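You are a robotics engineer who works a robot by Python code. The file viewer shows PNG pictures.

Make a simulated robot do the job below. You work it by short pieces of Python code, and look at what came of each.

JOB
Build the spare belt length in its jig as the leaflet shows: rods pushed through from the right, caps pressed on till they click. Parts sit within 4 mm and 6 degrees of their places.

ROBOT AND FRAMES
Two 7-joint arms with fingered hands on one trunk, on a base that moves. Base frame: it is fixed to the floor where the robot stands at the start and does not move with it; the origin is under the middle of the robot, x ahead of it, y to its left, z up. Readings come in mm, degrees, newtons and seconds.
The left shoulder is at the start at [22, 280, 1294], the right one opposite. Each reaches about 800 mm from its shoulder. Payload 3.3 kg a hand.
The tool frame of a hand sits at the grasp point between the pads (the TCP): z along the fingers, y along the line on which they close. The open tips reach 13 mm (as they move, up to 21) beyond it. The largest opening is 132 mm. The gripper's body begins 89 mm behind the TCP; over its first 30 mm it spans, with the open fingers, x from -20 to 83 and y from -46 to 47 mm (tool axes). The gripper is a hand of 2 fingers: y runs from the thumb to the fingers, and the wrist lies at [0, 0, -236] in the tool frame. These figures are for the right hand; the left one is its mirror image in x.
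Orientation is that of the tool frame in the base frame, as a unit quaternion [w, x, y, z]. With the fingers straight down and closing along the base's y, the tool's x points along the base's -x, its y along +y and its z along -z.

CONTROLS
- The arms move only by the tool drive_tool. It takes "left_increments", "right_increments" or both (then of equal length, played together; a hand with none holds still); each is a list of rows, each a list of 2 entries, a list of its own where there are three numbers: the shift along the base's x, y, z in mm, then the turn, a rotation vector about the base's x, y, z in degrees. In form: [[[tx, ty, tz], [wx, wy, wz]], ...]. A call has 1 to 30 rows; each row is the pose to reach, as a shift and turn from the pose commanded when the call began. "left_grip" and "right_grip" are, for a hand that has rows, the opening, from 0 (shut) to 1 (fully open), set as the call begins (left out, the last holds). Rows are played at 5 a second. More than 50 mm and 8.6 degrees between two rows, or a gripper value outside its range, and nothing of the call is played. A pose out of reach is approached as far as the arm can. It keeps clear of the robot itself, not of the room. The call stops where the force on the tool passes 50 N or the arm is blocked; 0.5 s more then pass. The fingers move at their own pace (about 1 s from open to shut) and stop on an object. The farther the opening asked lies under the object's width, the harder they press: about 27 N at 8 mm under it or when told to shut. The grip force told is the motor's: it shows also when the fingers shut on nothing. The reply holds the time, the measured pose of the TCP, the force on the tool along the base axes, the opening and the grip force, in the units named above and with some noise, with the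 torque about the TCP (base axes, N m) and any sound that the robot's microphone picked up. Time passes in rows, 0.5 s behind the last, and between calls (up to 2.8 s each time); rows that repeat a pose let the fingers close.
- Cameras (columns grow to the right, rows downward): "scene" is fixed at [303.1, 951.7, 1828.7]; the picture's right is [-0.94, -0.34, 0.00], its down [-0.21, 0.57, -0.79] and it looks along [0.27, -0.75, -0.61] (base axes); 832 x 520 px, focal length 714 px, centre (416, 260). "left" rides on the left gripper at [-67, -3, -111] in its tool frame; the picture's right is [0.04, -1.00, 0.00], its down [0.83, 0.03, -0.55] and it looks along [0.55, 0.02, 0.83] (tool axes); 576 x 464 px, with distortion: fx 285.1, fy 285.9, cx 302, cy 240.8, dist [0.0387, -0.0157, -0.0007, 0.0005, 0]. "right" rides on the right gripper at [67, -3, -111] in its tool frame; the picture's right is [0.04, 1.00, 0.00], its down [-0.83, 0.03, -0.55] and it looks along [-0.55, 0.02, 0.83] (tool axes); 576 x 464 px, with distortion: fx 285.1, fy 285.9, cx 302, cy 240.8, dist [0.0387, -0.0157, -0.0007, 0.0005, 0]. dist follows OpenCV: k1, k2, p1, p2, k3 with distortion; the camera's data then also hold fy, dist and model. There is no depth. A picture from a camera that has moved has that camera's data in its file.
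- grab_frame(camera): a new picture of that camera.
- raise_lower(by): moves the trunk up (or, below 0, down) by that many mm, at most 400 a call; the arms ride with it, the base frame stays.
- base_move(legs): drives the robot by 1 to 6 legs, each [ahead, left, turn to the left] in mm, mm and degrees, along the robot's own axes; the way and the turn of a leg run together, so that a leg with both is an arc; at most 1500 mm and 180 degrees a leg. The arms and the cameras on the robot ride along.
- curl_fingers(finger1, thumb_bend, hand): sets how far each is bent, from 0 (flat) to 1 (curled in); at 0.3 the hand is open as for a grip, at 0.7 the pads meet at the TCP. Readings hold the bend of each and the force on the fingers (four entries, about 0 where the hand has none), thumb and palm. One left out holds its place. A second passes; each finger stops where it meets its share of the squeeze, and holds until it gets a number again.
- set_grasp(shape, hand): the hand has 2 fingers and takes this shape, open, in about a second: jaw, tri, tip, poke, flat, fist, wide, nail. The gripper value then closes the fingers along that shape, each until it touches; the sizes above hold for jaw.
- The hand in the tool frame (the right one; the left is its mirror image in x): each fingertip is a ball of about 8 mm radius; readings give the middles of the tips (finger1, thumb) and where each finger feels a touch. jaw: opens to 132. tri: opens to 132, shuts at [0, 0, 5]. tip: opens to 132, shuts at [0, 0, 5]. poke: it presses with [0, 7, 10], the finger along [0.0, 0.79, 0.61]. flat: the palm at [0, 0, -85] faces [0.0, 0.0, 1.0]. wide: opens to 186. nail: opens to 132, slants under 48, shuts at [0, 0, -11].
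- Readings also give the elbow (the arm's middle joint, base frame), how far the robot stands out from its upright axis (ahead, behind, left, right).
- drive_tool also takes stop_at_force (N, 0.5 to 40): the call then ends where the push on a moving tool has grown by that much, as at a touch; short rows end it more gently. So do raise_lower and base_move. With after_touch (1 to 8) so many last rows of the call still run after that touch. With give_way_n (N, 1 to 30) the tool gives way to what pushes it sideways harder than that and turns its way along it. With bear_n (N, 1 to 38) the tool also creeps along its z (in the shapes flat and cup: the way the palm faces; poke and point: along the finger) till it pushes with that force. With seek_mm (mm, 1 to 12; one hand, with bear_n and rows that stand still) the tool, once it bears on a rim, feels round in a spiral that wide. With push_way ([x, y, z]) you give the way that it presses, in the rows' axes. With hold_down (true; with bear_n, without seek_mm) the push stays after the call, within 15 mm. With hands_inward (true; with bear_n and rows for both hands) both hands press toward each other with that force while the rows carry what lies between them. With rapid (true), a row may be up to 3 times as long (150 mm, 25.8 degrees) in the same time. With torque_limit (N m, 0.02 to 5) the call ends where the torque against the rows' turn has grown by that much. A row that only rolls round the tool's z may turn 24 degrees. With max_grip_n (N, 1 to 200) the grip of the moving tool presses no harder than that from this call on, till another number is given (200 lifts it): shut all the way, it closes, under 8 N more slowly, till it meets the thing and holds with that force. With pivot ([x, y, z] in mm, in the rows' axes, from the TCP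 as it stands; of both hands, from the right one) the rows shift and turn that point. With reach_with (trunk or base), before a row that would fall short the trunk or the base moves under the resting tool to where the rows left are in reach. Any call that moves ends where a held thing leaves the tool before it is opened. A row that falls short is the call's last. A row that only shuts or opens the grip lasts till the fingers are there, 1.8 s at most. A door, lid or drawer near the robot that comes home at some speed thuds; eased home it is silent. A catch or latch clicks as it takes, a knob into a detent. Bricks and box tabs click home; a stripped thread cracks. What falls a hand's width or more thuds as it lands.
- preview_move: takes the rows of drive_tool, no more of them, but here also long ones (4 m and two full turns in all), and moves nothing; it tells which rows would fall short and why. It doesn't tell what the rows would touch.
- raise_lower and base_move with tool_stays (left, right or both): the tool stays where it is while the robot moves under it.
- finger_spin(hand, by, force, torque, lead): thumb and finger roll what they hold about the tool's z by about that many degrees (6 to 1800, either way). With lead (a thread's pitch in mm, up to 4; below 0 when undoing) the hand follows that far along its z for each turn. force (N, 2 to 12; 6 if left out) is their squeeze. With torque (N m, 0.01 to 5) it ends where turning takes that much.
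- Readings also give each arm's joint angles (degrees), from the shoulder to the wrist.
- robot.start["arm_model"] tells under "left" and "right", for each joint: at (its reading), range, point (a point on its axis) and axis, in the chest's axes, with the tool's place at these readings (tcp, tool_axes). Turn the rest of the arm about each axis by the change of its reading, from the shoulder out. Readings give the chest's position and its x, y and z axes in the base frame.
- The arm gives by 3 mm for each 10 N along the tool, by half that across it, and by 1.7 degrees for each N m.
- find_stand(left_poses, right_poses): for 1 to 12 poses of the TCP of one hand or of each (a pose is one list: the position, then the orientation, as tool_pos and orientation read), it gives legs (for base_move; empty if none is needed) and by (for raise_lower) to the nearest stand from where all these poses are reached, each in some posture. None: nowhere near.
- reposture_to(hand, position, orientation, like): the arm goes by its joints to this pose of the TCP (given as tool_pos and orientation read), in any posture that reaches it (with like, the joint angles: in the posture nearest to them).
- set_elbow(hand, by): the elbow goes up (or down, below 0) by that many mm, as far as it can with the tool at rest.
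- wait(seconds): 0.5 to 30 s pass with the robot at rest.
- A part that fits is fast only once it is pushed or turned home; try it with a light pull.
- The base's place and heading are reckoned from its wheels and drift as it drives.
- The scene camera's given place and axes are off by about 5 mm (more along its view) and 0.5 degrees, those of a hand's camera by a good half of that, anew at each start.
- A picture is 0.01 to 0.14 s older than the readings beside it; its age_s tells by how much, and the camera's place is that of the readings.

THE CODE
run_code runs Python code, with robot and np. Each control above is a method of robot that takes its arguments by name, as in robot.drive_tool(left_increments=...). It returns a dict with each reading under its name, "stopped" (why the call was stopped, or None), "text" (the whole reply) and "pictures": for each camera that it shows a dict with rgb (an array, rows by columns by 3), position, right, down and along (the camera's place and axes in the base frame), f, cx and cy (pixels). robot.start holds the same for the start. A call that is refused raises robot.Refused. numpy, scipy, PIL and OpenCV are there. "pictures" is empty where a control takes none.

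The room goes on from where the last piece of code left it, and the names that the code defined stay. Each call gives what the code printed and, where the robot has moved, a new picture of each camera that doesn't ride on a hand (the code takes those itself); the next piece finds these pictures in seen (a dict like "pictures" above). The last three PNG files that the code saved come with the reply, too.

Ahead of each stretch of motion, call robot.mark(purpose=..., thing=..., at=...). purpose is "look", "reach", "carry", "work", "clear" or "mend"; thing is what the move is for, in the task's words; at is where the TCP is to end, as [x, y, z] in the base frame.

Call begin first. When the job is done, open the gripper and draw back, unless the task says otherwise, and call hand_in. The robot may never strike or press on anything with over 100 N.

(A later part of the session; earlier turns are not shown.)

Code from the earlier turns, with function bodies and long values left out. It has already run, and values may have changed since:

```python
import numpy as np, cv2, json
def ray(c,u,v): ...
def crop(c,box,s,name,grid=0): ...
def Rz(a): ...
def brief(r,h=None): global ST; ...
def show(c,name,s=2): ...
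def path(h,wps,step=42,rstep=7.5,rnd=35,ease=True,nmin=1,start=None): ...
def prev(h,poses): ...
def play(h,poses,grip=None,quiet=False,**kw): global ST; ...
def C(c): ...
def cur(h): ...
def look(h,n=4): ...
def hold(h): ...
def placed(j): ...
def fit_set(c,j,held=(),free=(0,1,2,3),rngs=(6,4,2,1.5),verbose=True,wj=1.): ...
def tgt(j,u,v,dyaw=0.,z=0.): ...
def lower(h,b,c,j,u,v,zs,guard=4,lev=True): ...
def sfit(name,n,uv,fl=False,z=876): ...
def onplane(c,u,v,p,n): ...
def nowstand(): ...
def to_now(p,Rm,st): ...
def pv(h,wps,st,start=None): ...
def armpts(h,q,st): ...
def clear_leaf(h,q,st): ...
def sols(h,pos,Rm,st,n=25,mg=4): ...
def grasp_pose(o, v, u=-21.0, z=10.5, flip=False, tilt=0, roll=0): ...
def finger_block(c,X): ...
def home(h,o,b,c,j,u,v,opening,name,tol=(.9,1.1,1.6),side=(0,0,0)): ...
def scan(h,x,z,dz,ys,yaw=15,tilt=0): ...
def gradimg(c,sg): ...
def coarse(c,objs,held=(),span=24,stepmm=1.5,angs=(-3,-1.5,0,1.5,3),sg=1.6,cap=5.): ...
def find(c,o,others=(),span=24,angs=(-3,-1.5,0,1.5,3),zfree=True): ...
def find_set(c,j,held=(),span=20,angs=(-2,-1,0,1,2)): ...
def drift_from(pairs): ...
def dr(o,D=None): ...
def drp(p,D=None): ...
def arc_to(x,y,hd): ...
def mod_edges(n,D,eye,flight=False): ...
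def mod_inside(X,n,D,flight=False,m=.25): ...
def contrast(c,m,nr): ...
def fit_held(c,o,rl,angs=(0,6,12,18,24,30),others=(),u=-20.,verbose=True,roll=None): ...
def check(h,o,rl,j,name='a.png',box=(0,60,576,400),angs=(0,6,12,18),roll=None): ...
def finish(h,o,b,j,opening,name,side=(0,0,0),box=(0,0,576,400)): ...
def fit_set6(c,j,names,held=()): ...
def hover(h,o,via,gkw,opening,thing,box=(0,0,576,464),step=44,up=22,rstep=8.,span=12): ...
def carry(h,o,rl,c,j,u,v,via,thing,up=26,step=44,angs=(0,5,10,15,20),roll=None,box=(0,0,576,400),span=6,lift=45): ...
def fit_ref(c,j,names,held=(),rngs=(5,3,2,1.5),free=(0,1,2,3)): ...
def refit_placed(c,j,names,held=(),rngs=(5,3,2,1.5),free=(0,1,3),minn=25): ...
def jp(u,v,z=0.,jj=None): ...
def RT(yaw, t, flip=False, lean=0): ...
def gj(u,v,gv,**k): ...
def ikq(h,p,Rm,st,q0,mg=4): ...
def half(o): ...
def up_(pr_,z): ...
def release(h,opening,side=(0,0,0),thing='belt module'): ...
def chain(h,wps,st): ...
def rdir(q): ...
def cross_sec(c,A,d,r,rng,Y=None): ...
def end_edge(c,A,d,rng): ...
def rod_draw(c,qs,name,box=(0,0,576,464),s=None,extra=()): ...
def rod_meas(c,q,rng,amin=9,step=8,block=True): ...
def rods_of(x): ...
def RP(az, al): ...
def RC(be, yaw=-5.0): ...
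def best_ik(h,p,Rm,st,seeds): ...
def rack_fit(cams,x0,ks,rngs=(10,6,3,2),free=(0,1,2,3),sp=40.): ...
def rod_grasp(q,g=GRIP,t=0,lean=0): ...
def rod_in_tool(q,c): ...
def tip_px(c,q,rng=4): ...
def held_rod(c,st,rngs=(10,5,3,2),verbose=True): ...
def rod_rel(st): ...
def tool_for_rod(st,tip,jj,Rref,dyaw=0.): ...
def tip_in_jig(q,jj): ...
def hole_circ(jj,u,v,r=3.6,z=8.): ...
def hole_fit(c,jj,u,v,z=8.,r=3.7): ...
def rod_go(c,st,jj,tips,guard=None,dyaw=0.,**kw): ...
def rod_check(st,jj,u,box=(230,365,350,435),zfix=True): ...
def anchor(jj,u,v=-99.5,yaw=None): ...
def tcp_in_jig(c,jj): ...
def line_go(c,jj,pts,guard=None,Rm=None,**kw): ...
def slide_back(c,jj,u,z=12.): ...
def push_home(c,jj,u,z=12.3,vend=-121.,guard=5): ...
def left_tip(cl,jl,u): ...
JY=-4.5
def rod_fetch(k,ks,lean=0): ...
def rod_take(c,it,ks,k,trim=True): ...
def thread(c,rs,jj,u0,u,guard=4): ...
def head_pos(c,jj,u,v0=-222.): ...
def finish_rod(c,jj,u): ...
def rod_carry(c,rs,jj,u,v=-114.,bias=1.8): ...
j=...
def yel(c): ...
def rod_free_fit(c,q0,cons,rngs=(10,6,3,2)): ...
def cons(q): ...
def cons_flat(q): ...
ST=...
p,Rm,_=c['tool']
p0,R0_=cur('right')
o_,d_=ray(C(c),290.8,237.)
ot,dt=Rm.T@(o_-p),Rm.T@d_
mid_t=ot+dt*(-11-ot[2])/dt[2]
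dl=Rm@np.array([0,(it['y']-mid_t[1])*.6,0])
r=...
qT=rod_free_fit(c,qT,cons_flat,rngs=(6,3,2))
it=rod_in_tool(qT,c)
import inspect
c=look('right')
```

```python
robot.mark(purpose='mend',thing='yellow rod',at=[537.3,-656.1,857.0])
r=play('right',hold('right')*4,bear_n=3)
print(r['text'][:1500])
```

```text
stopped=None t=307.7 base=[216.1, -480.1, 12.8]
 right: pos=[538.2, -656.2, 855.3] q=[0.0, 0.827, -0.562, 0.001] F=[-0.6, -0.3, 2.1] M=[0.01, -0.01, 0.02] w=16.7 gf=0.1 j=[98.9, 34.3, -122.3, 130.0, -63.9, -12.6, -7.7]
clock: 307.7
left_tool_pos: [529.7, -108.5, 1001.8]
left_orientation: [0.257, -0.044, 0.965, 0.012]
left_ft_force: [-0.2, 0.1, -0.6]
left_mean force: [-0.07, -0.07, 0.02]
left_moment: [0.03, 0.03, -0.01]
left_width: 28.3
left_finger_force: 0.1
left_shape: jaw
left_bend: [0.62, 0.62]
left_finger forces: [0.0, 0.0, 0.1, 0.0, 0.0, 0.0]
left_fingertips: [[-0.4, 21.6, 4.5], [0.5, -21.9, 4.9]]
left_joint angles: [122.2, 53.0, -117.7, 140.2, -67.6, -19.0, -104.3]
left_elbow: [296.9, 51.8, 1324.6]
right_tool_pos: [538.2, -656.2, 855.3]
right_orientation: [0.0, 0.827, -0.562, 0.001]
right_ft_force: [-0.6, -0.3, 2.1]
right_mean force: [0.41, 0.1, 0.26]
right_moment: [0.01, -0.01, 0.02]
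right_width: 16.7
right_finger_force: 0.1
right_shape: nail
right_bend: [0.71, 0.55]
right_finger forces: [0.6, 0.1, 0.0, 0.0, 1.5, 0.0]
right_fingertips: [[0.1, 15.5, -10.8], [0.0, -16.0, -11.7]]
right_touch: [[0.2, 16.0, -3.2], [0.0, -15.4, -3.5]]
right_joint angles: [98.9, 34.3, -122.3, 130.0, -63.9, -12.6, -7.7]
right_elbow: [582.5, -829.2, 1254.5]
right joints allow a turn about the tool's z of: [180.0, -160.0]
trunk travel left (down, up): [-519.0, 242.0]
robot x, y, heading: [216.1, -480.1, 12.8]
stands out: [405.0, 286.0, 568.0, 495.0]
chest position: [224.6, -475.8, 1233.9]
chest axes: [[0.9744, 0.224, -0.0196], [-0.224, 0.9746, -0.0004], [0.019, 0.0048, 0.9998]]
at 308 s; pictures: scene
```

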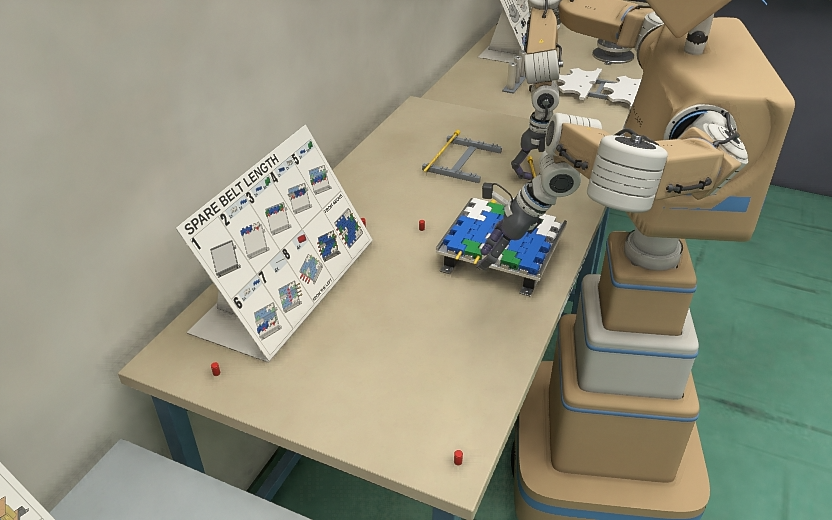

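```python
r=play('right',hold('right')*3,grip=0,max_grip_n=5,bear_n=3)
print(ST['right_finger forces'],ST.get('right_touch'),ST['right_fingertips'])
c=look('right');crop(c,(200,150,400,300),5,'a.png')
```

```text
stopped=None t=309.0 base=[216.1, -480.1, 12.8]
 right: pos=[537.2, -655.1, 855.5] q=[0.0, 0.827, -0.562, 0.001] F=[0.1, 0.0, 0.8] M=[0.0, 0.01, 0.01] w=3.5 gf=4.6 j=[98.8, 34.3, -122.3, 130.1, -64.0, -12.7, -7.5]
[2.9, 0.0, 0.0, 0.0, 3.6, 0.0] [[-1.5, 1.8, -10.3], [-0.5, -3.9, -9.3]] [[0.1, 8.0, -11.7], [-0.8, -10.4, -12.4]]
at 309 s; pictures: scene, a.png
```

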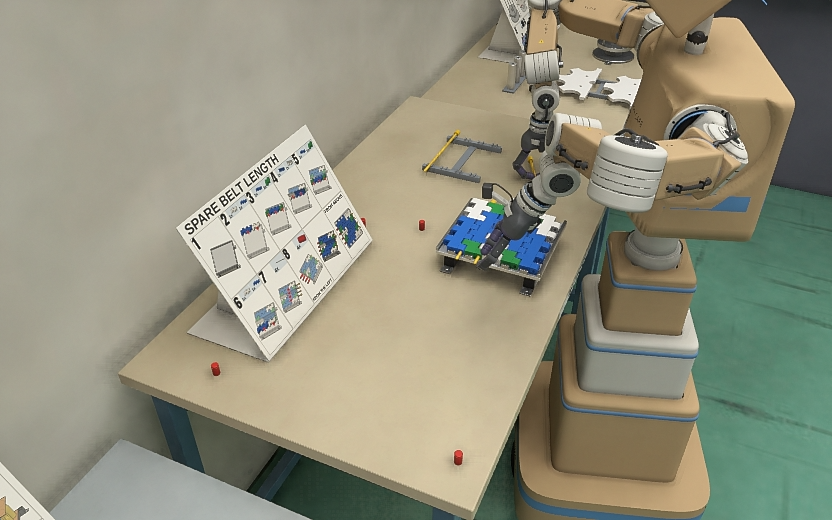

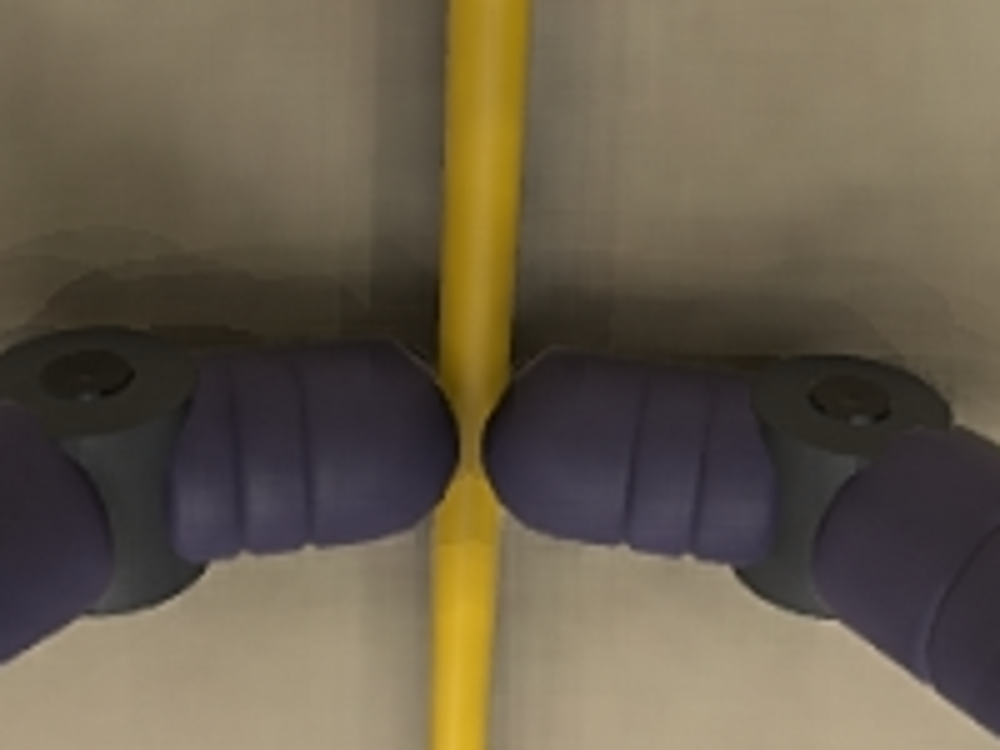

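```python
p0,R0_=cur('right');print(p0)
robot.mark(purpose='mend',thing='yellow rod',at=(p0+[0,0,40]).tolist())
r=play('right',[(p0+[0,0,z],R0_) for z in (5,13,21,29,37,43)])
print(ST['right_finger forces'],ST.get('right_touch'),ST['right_fingertips'])
c=look('right');rs,q=held_rod(c,dict(g=145.1,z=-8.8,y=-1.,yaw=0.,pitch=0.))
rod_draw(C(c),[q],'b.png',box=(200,0,400,464))
crop(c,(200,150,400,300),5,'a.png')
```

```text
[ 536.22 -656.33  854.7 ]
stopped=None t=310.5 base=[216.1, -480.1, 12.8]
 right: pos=[537.7, -656.0, 901.7] q=[-0.002, 0.827, -0.563, 0.001] F=[-0.1, 0.3, 1.1] M=[-0.03, -0.02, 0.01] w=3.4 gf=5.0 j=[106.1, 35.9, -118.7, 135.1, -67.3, -5.2, -3.5]
[2.7, 0.0, 0.0, 0.0, 2.8, 0.1] [[-0.1, 1.9, -9.9], [-0.2, -3.4, -10.5]] [[0.1, 8.0, -11.7], [-0.8, -10.4, -12.4]]
rod in hand {'g': 145.1, 'z': -8.8, 'y': -0.47, 'yaw': -0.45, 'pitch': -0.79, 'ok': 1.0} q [486.42, -521.4, 906.71, 21.17, -0.73] 31 0.03 dia head/tip side [np.float64(6.12), np.float64(5.72)]
at 311 s; pictures: scene, b.png, a.png
```

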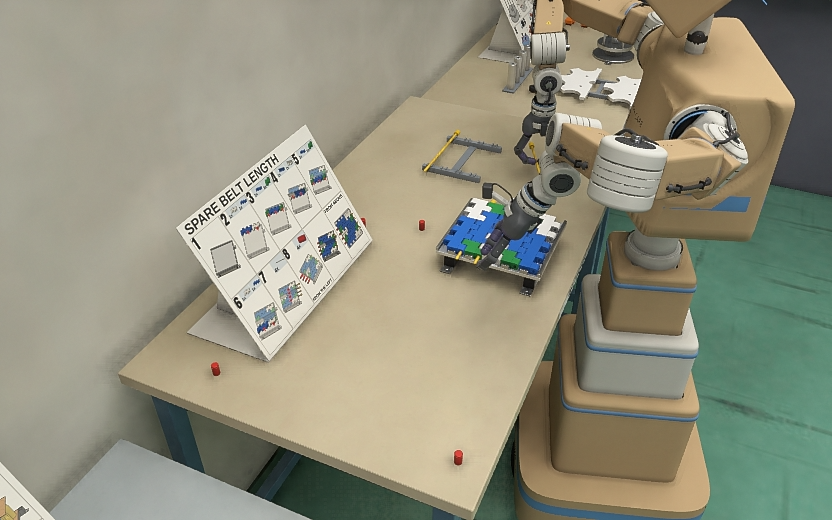

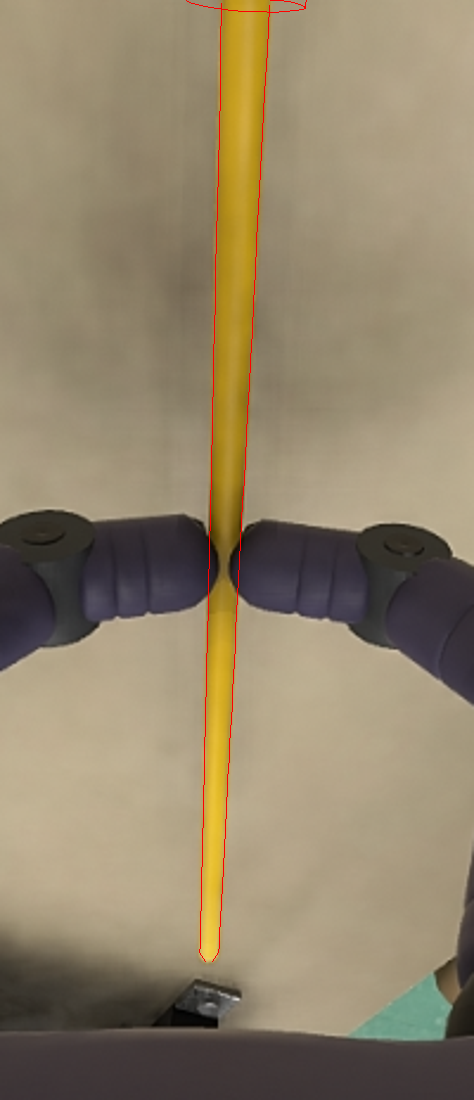

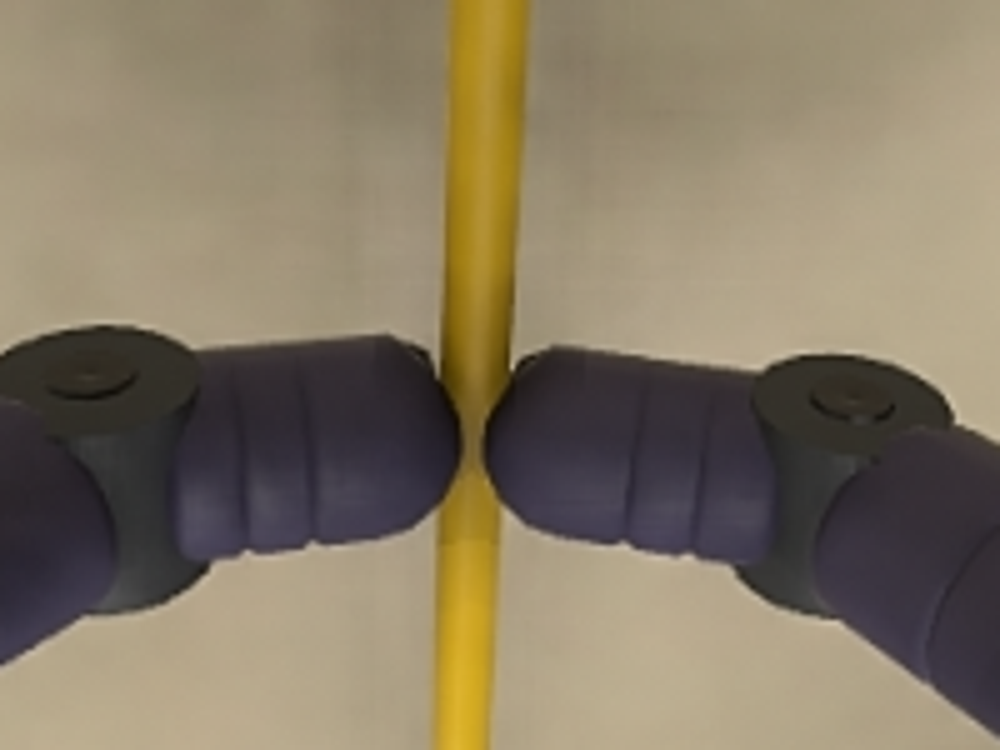

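```python
rs,q=held_rod(c,dict(rs,z=-9.3))
def rod_carry2(c,rs,jj,u,v=-114.,bias=1.0,lift=None):
    p0,R0_=cur('right');tp,tR=tool_for_rod(dict(rs),(u+bias,v,8.),jj,RT(JY,0));dv=Rz(JY)@[0,1,0]
    W=([(p0+[0,0,lift],R0_)] if lift else [])+[(tp-40*dv+[0,0,2],tR),(tp-5*dv,tR)]
    pp=path('right',W,rnd=28,step=30,rstep=6)+[(tp,tR)]
    t=prev('right',pp+[(tp+125*dv,tR)]).split('\n')[0];print(len(pp),t,tp)
    if 'every row' not in t:return None
    robot.mark(purpose='carry',thing='yellow rod',at=tp.tolist())
    play('right',pp);print(ST['right_finger forces'],ST.get('right_touch'))
    c=look('right');rs,q=held_rod(c,rs);jj=fit_set(C(c),jj,rngs=(8,5,3),free=(0,1,3),verbose=False);jj=fit_set(C(c),jj,rngs=(3,2,1.5));hu=hole_fit(c,jj,u,-99.2);print('tip in jig',tip_in_jig(q,jj),'hole',hu)
    rod_draw(C(c),[q],'b.png',box=(230,365,350,435),extra=[hole_circ(jj,u,-99.2)]);return c,rs,q,jj
c,rs,q,j=rod_carry2(c,rs,anchor(j,-18.7),-18.7)
show(c,'a.png',1.5)
```

```text
rod in hand {'g': 145.1, 'z': -9.3, 'y': -0.47, 'yaw': -0.45, 'pitch': -0.98, 'ok': 1.0} q [486.43, -521.4, 906.71, 21.17, -0.92] 31 0.03 dia head/tip side [np.float64(6.08), np.float64(5.7)]
8 every row is in reach [ 500.37 -566.2   906.76]
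stopped=None t=312.6 base=[216.1, -480.1, 12.8]
 right: pos=[500.8, -565.8, 906.5] q=[0.006, -0.682, 0.731, 0.008] F=[-0.1, -0.5, -0.9] M=[-0.03, 0.03, 0.01] w=3.4 gf=4.7 j=[103.6, 15.3, -112.9, 131.8, -66.5, -4.2, 40.1]
[2.7, 0.1, 0.0, 0.0, 2.8, 0.1] [[0.8, 1.9, -10.2], [0.0, -3.2, -9.2]]
rod in hand {'g': 145.1, 'z': -9.3, 'y': -0.45, 'yaw': -0.4, 'pitch': -0.83, 'ok': 1.0} q [510.38, -421.91, 915.64, -4.3, 0.17] 31 0.04 dia head/tip side [np.float64(5.96), np.float64(5.79)]
set [537.54, -308.81, 907.96, -4.71] ([(45, 46), (0, 0), (0, 0), (0, 0), (0, 0), (0, 0), (0, 0), (10, 11), (0, 0), (14, 15), (0, 0), (0, 0), (10, 10)], 0.3)
tip in jig [ -17.78 -114.94    7.68    0.41    0.17] hole [-19.    7.7]
at 313 s; pictures: scene, b.png, a.png
```

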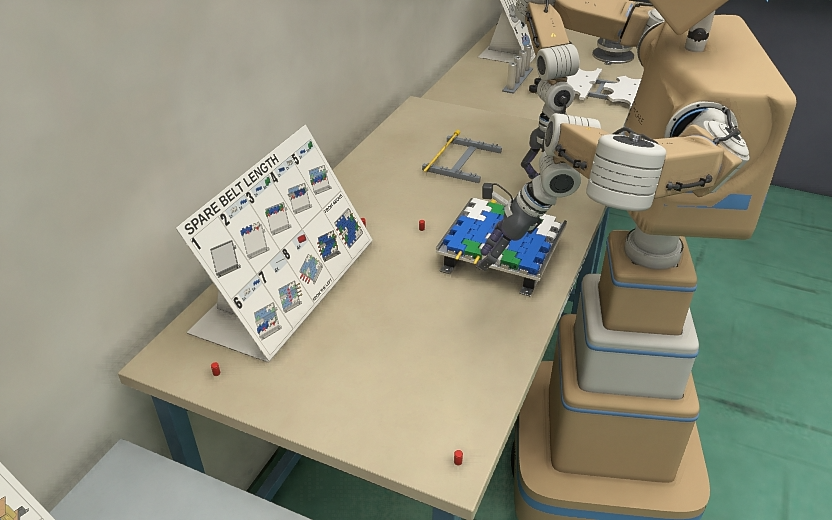

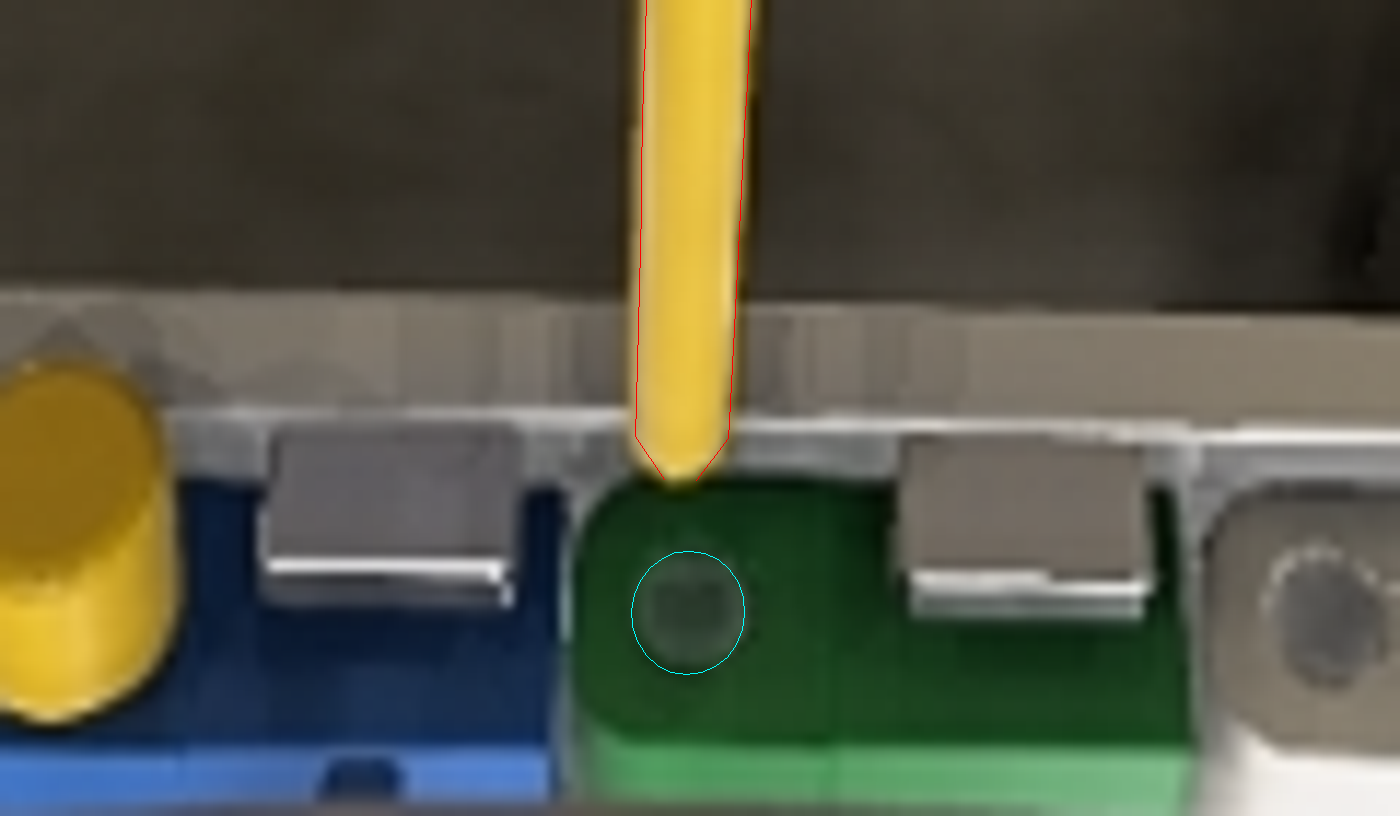

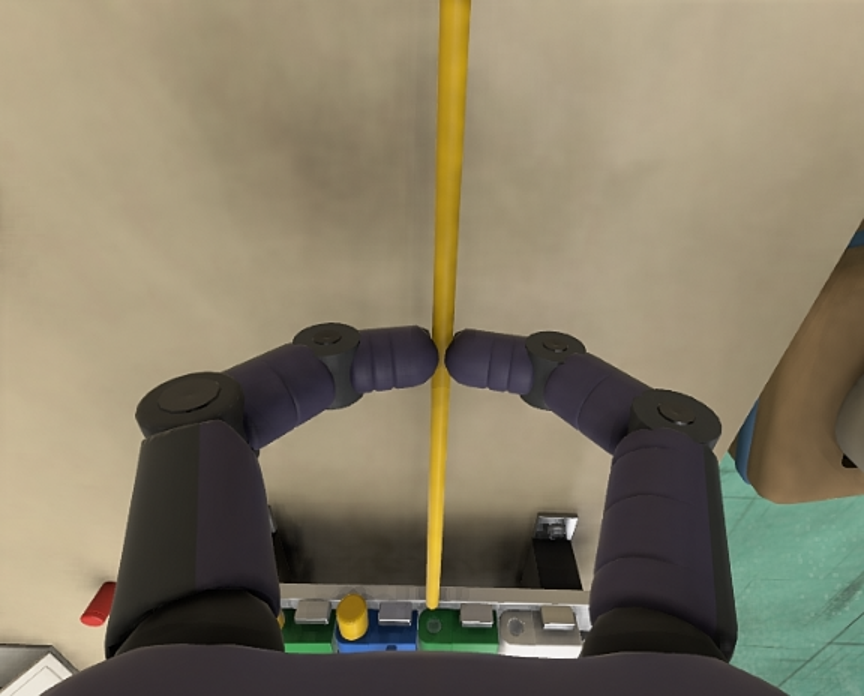

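```python
U3=-19.0
robot.mark(purpose='work',thing='yellow rod',at=jp(U3,-135,-1.3).tolist())
ja=anchor(j,U3)
r=rod_go(c,rs,ja,[(U3+.6,-110,8.),(U3+.1,-106,8.),(U3,-103.5,8.)],guard=3)
c,rs,q,j=rod_check(rs,ja,U3,zfix=False);print(hole_fit(c,j,U3,-99.2))
```

```text
stopped=None t=313.7 base=[216.1, -480.1, 12.8]
 right: pos=[499.3, -554.6, 907.7] q=[0.004, -0.681, 0.732, 0.006] F=[-0.4, -0.3, 0.2] M=[-0.03, -0.04, 0.02] w=3.4 gf=5.5 j=[103.5, 13.0, -112.1, 129.6, -66.8, -3.0, 40.9]
rod in hand {'g': 145.1, 'z': -9.3, 'y': -0.45, 'yaw': -0.4, 'pitch': -0.89, 'ok': 1.0} q [510.56, -409.92, 916.62, -4.53, -0.15] 31 0.04 dia head/tip side [np.float64(5.99), np.float64(5.79)]
set [535.86, -307.26, 908.7, -3.88] ([(44, 47), (0, 0), (0, 0), (0, 0), (0, 0), (0, 0), (0, 0), (17, 19), (0, 0), (28, 30), (0, 0), (0, 0), (12, 13)], 0.38)
tip in jig [ -18.31 -104.13    7.92   -0.65   -0.15]
[-18.7   8.6]
at 314 s; pictures: scene, b.png
```

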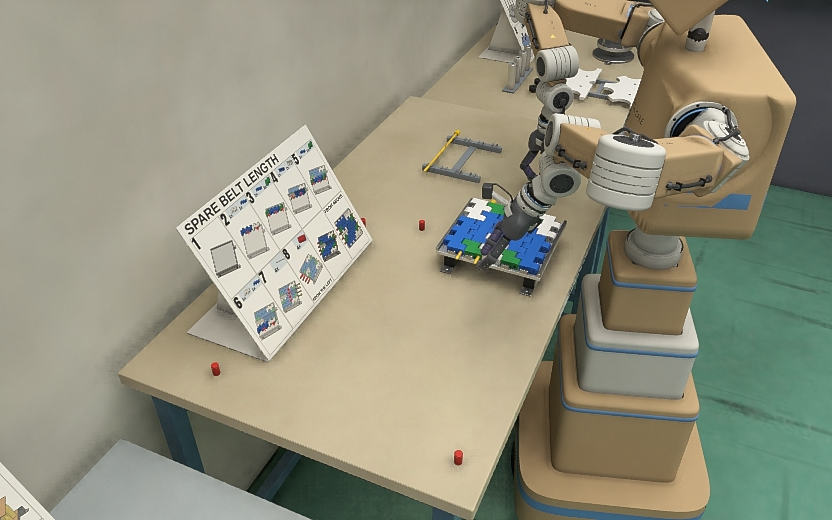

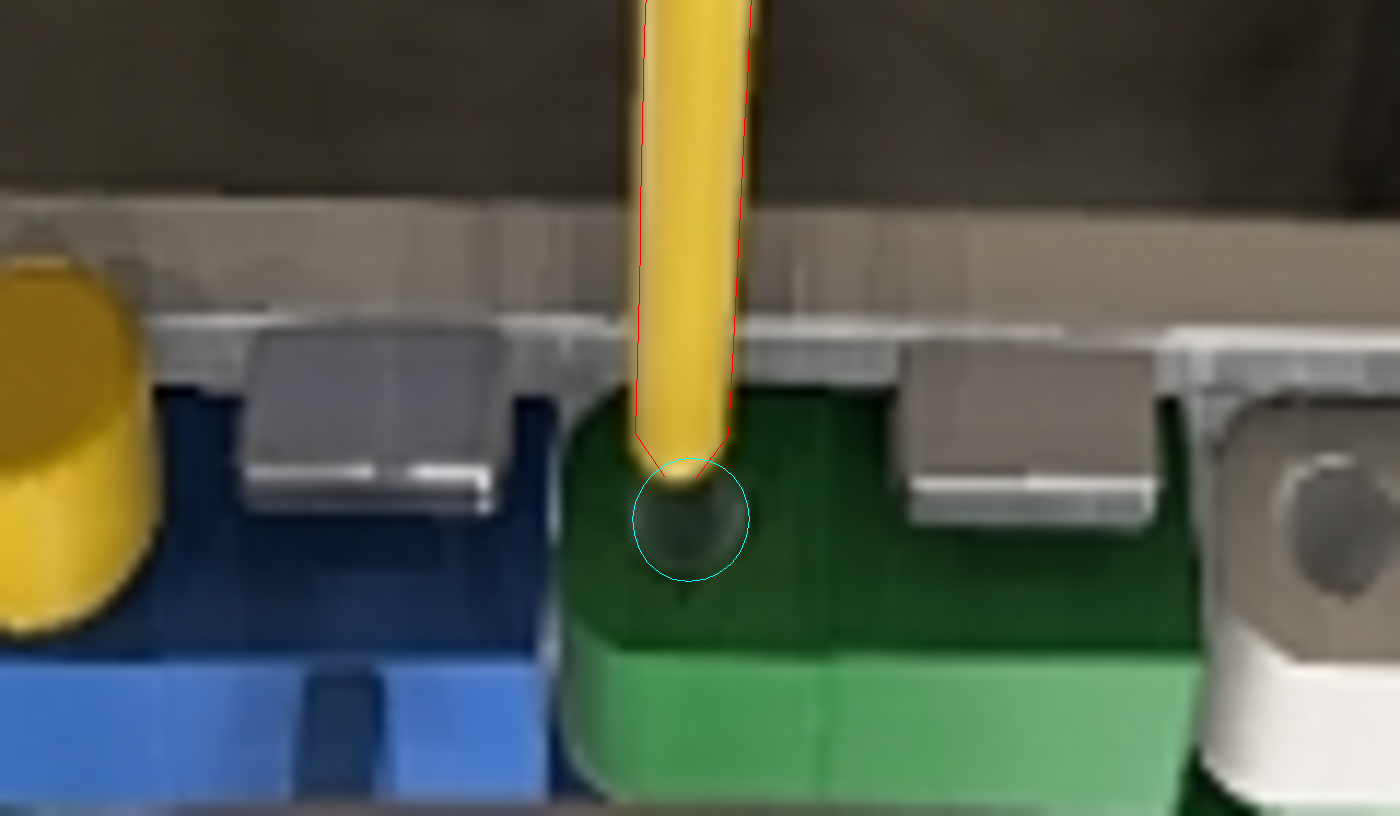

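```python
ja=anchor(j,U3,yaw=-4.6);vend=-138+rs['g']
tips=[(-18.7,-102,8.),(-18.8,-99,8.),(-18.8,-95,8.),(-19,-88,8.),(-19.2,-80,8.)]+[(-19.3,v,8.) for v in np.linspace(-70,vend,7)]
r=rod_go(c,rs,ja,tips,guard=3)
c=look('right');crop(c,(130,130,470,430),3.6,'b.png');j=fit_set(C(c),ja,rngs=(5,3,2,1.5));print(tcp_in_jig(c,j),ST['right_finger forces'],ST.get('right_touch'))
```

```text
stopped=stopped in row 12 (right hand): the force on the tool changed by as much as was asked; the commanded pose now lies on the row's line, as far along as the tool got t=319.1 base=[216.1, -480.0, 12.9]
 right: pos=[505.5, -444.5, 908.5] q=[0.004, -0.681, 0.732, 0.006] F=[-0.5, 1.0, 1.7] M=[-0.03, -0.01, -0.01] w=3.5 gf=5.3 j=[101.7, -5.4, -108.3, 104.8, -68.0, 5.0, 36.7]
set [538.03, -311.15, 909.65, -5.02] ([(34, 48), (0, 0), (7, 19), (4, 4), (0, 0), (1, 1), (0, 0), (96, 102), (0, 0), (48, 59), (56, 58), (2, 2), (18, 21)], 0.48)
[ -20.05 -135.96   -2.26] [3.4, 0.0, 0.1, 0.1, 3.6, 0.0] [[0.7, 2.3, -10.1], [-0.1, -3.6, -9.3]]
at 319 s; pictures: scene, b.png
```

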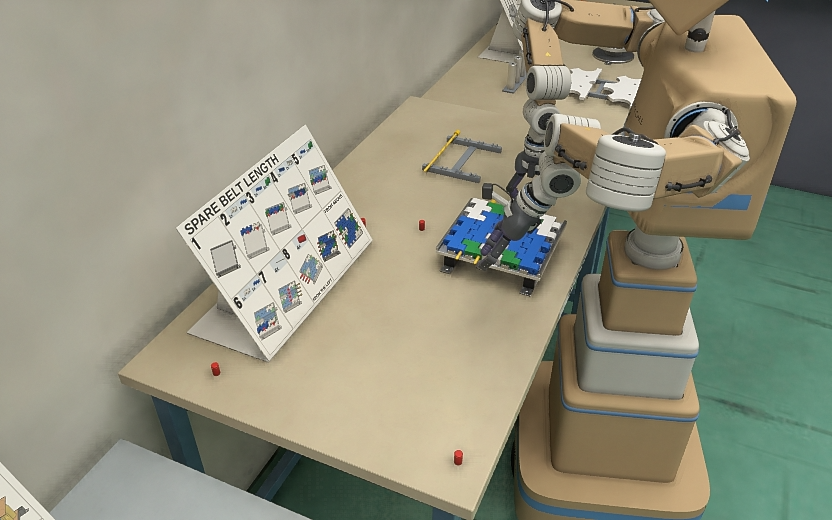

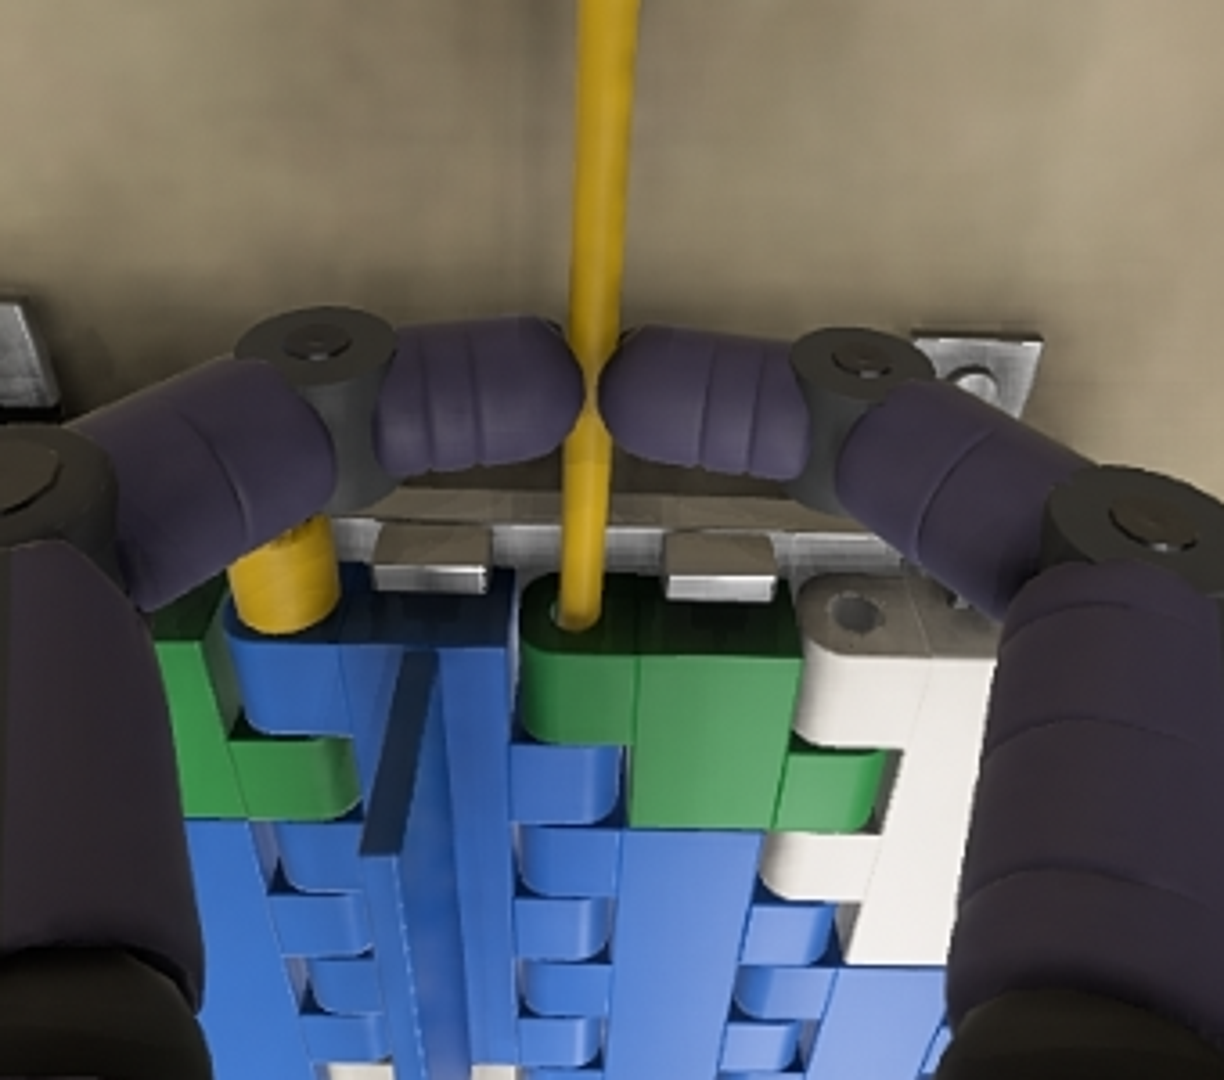

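```python
robot.mark(purpose='reach',thing='yellow rod',at=jp(-19.3,-250,12).tolist())
r=robot.set_grasp(shape='jaw',hand='right');brief(r,'right')
c=look('right');j=fit_set(C(c),anchor(j,U3),rngs=(5,3,2,1.5));ja=anchor(j,U3);t0_=tcp_in_jig(c,ja);print(t0_)
r=line_go(c,ja,[(-19.3,t0_[1]-12,3.),(-19.3,t0_[1]-42,11.),(-19.3,-215,12.),(-19.3,-242,12.),(-19.3,-250,12.)],grip=30/132)
c=look('right');show(c,'a.png',1.5);j=fit_set(C(c),anchor(j,U3),rngs=(6,4,2,1.5));ja=anchor(j,U3);hp=head_pos(c,ja,U3,v0=-229.);print('tcp',tcp_in_jig(c,ja),'head u',hp)
```

```text
stopped=None t=320.0 base=[216.1, -480.1, 12.8]
 right: pos=[505.5, -445.0, 908.0] q=[0.004, -0.681, 0.732, 0.006] F=[0.3, -0.7, 0.0] M=[-0.01, 0.03, 0.01] w=122.9 gf=0.0 j=[101.6, -5.4, -108.3, 104.8, -68.0, 5.0, 36.7]
set [538.23, -311.13, 909.46, -5.17] ([(44, 63), (0, 0), (7, 14), (7, 9), (0, 0), (1, 1), (0, 0), (102, 111), (0, 0), (48, 64), (57, 58), (2, 2), (21, 27)], 0.5)
[ -20.3  -136.49   -2.61]
stopped=None t=321.7 base=[216.1, -480.0, 12.8]
 right: pos=[495.9, -557.5, 920.8] q=[0.004, -0.681, 0.732, 0.006] F=[-0.9, -0.1, 0.4] M=[-0.01, -0.03, -0.03] w=49.7 gf=0.0 j=[103.6, 14.4, -108.4, 131.8, -69.9, -1.4, 42.4]
set [535.87, -309.88, 910.86, -4.35] ([(44, 50), (0, 0), (0, 0), (1, 1), (0, 0), (0, 0), (0, 0), (39, 42), (0, 0), (44, 47), (0, 0), (0, 0), (19, 20)], 0.49)
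tcp [ -20.14 -249.4     9.6 ] head u [-20.9, -20.7]
at 322 s; pictures: scene, a.png
```

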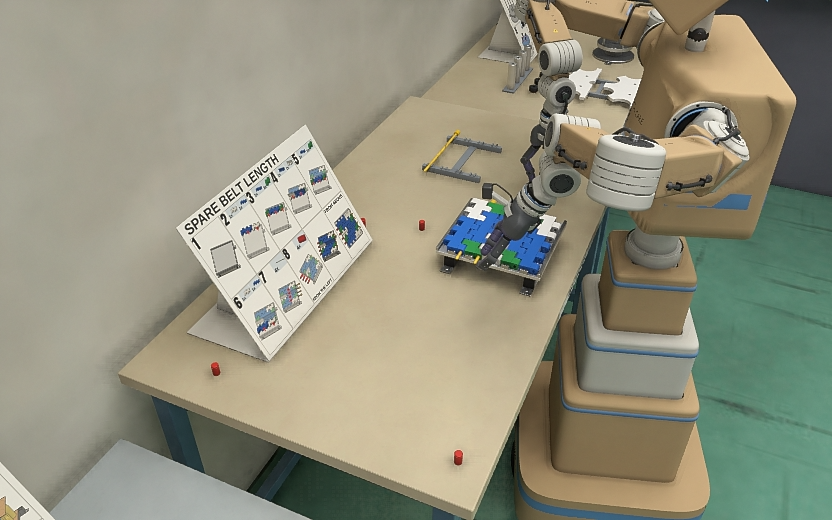

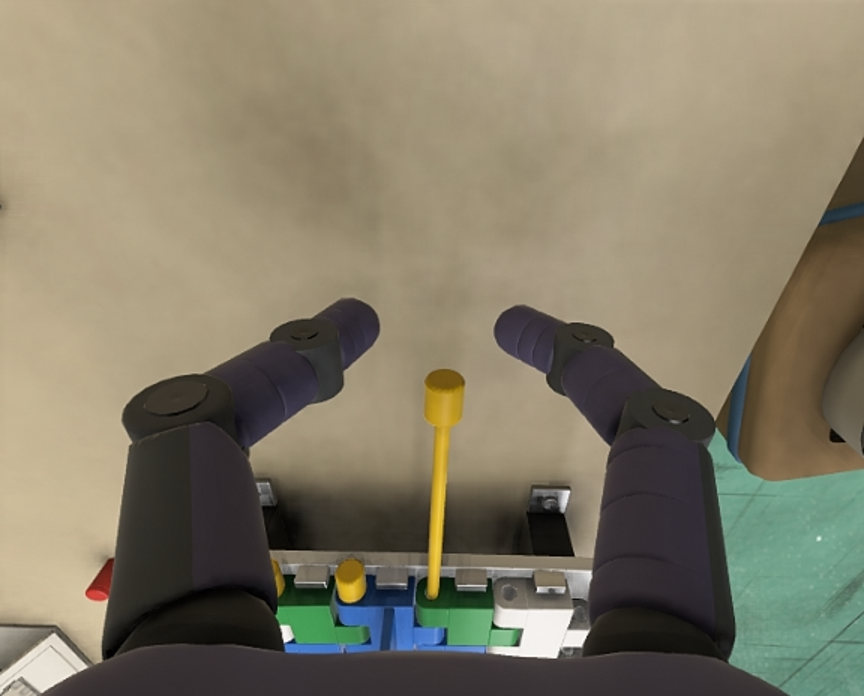

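```python
robot.mark(purpose='work',thing='yellow rod',at=jp(-20,-122,11,ja).tolist())
vs=[-249.4,-243,-238]+list(np.linspace(-230,-132,9))+[-128,-125,-123,-122.2]
us=np.interp(vs,[-235,-130],[-20.9,-19.6])
p0,R0_=cur('right')
r=play('right',hold('right'),grip=1/132)
r=line_go(c,ja,[(u,v,11.) for u,v in zip(us[1:],vs[1:])],guard=5)
c=look('right');crop(c,(180,130,420,330),5,'b.png');j=fit_set(C(c),ja,rngs=(4,2,1.5));print(tcp_in_jig(c,j),ST['right_finger forces'],ST.get('right_touch'))
cl=look('left');crop(cl,(300,60,576,360),3.6,'c.png')
```

```text
stopped=None t=323.7 base=[216.1, -480.1, 12.8]
 right: pos=[496.2, -557.4, 921.1] q=[0.004, -0.681, 0.732, 0.006] F=[-0.3, 0.9, -0.5] M=[0.04, 0.01, 0.03] w=0.0 gf=5.3 j=[103.6, 14.4, -108.4, 131.7, -69.9, -1.2, 42.3]
stopped=None t=330.4 base=[216.1, -480.1, 12.8]
 right: pos=[508.7, -432.4, 921.2] q=[0.004, -0.681, 0.732, 0.006] F=[0.7, -0.6, 0.5] M=[0.02, 0.02, -0.01] w=0.0 gf=5.0 j=[102.8, -6.6, -106.3, 102.3, -69.6, 7.3, 35.9]
set [536.63, -307.96, 910.58, -4.91] ([(16, 34), (0, 0), (5, 19), (10, 10), (0, 0), (17, 17), (33, 33), (154, 159), (8, 8), (40, 67), (106, 107), (10, 12), (15, 20)], 0.47)
[ -19.11 -126.24   12.48] [0.0, 0.0, 0.0, 0.0, 0.0, 0.0] None
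at 330 s; pictures: scene, b.png, c.png
```

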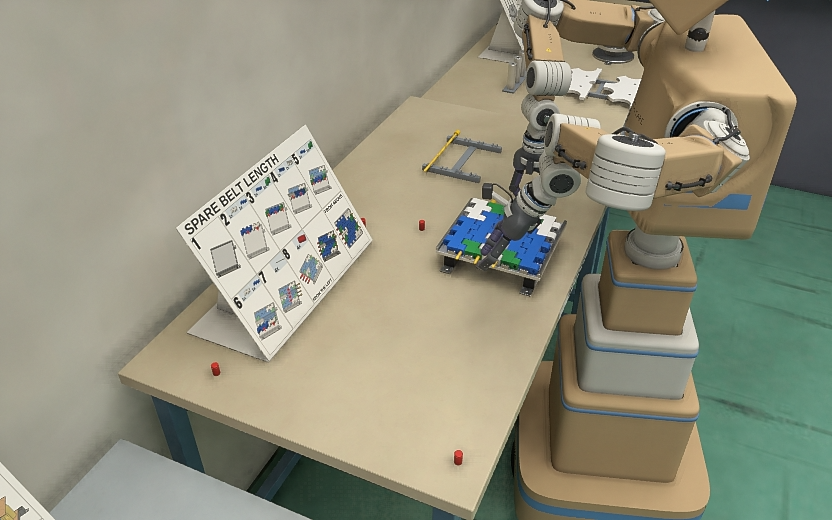

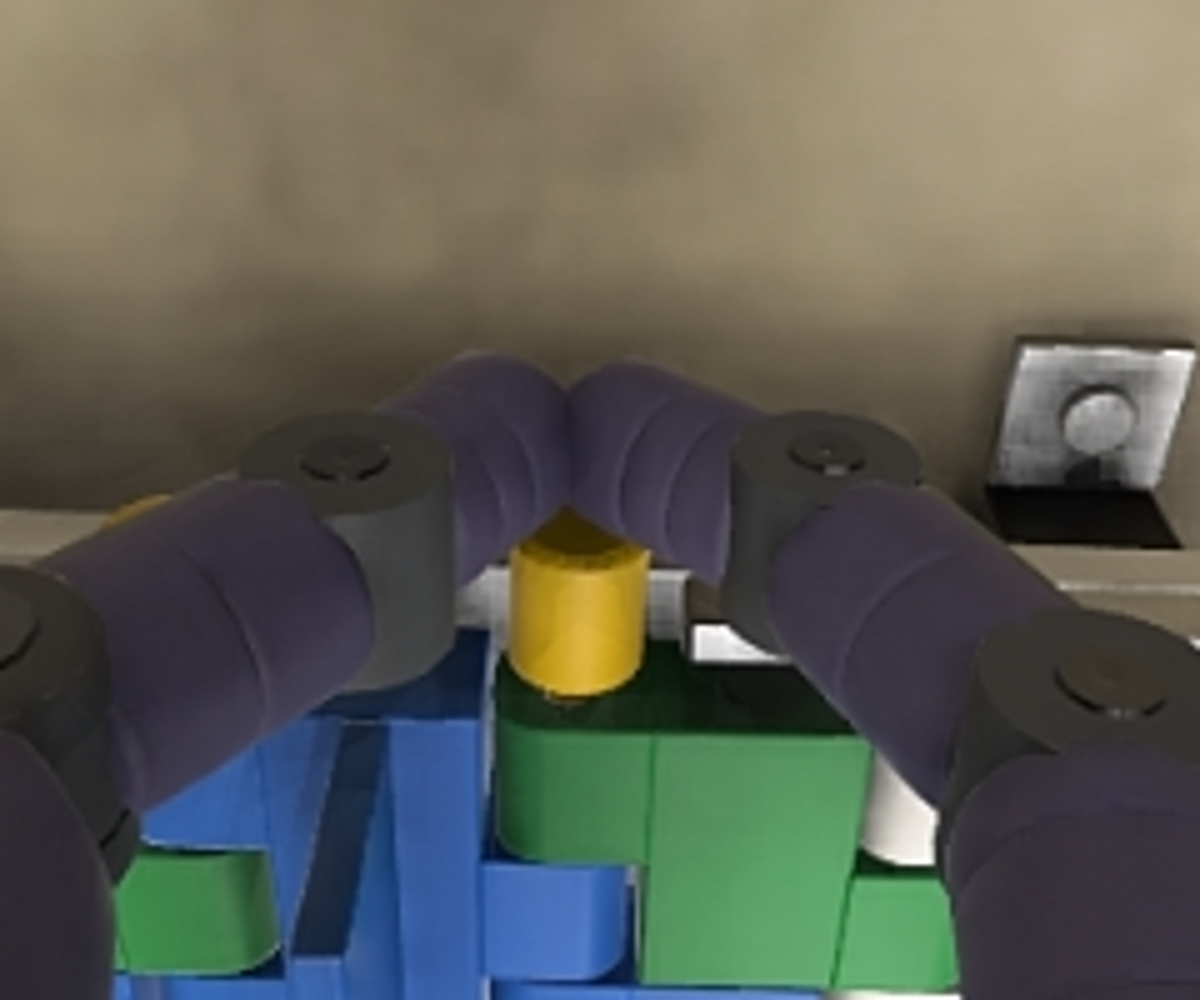

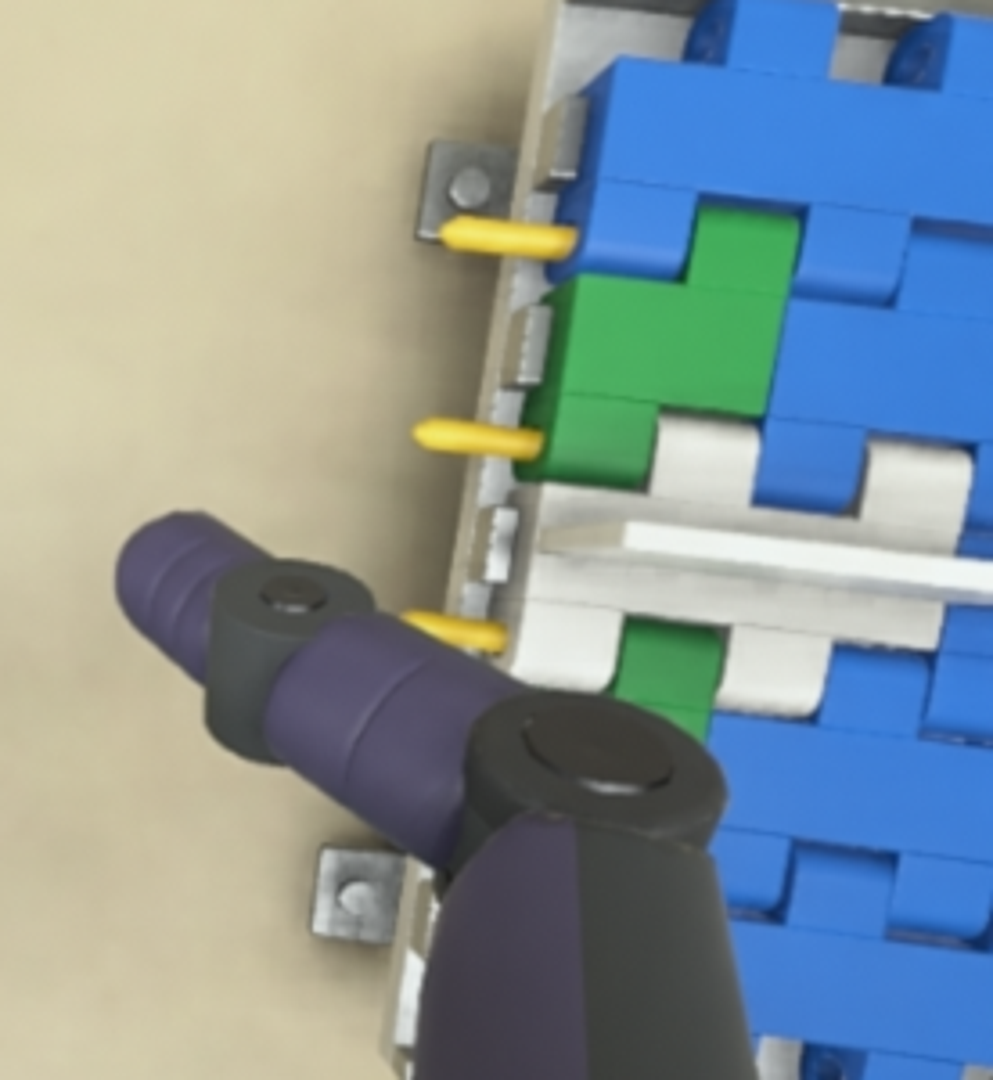

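```python
ja=anchor(j,U3);t0_=tcp_in_jig(c,ja)
r=line_go(c,ja,[t0_+[0,d,0] for d in (1.5,3,4,4.8)],guard=4)
c=look('right');crop(c,(180,130,420,330),5,'b.png');j=fit_set(C(c),ja,rngs=(4,2,1.5));print(tcp_in_jig(c,j),ST['right_finger forces'],ST.get('right_touch'))
cl=look('left');crop(cl,(300,60,576,360),3.6,'c.png')
```

```text
stopped=None t=331.7 base=[216.1, -480.1, 12.8]
 right: pos=[508.1, -428.5, 921.1] q=[0.003, -0.68, 0.733, 0.004] F=[0.0, -0.9, 0.8] M=[0.02, -0.03, 0.02] w=0.0 gf=3.3 j=[102.8, -7.4, -106.3, 101.1, -69.6, 7.7, 35.4]
set [537.56, -307.37, 908.86, -4.89] ([(21, 33), (0, 0), (11, 20), (9, 9), (0, 0), (17, 20), (37, 37), (154, 161), (14, 14), (51, 60), (110, 111), (14, 14), (16, 19)], 0.48)
[ -18.96 -123.3    13.47] [0.1, 0.0, 0.1, 0.0, 0.1, 0.0] None
at 332 s; pictures: scene, b.png, c.png
```

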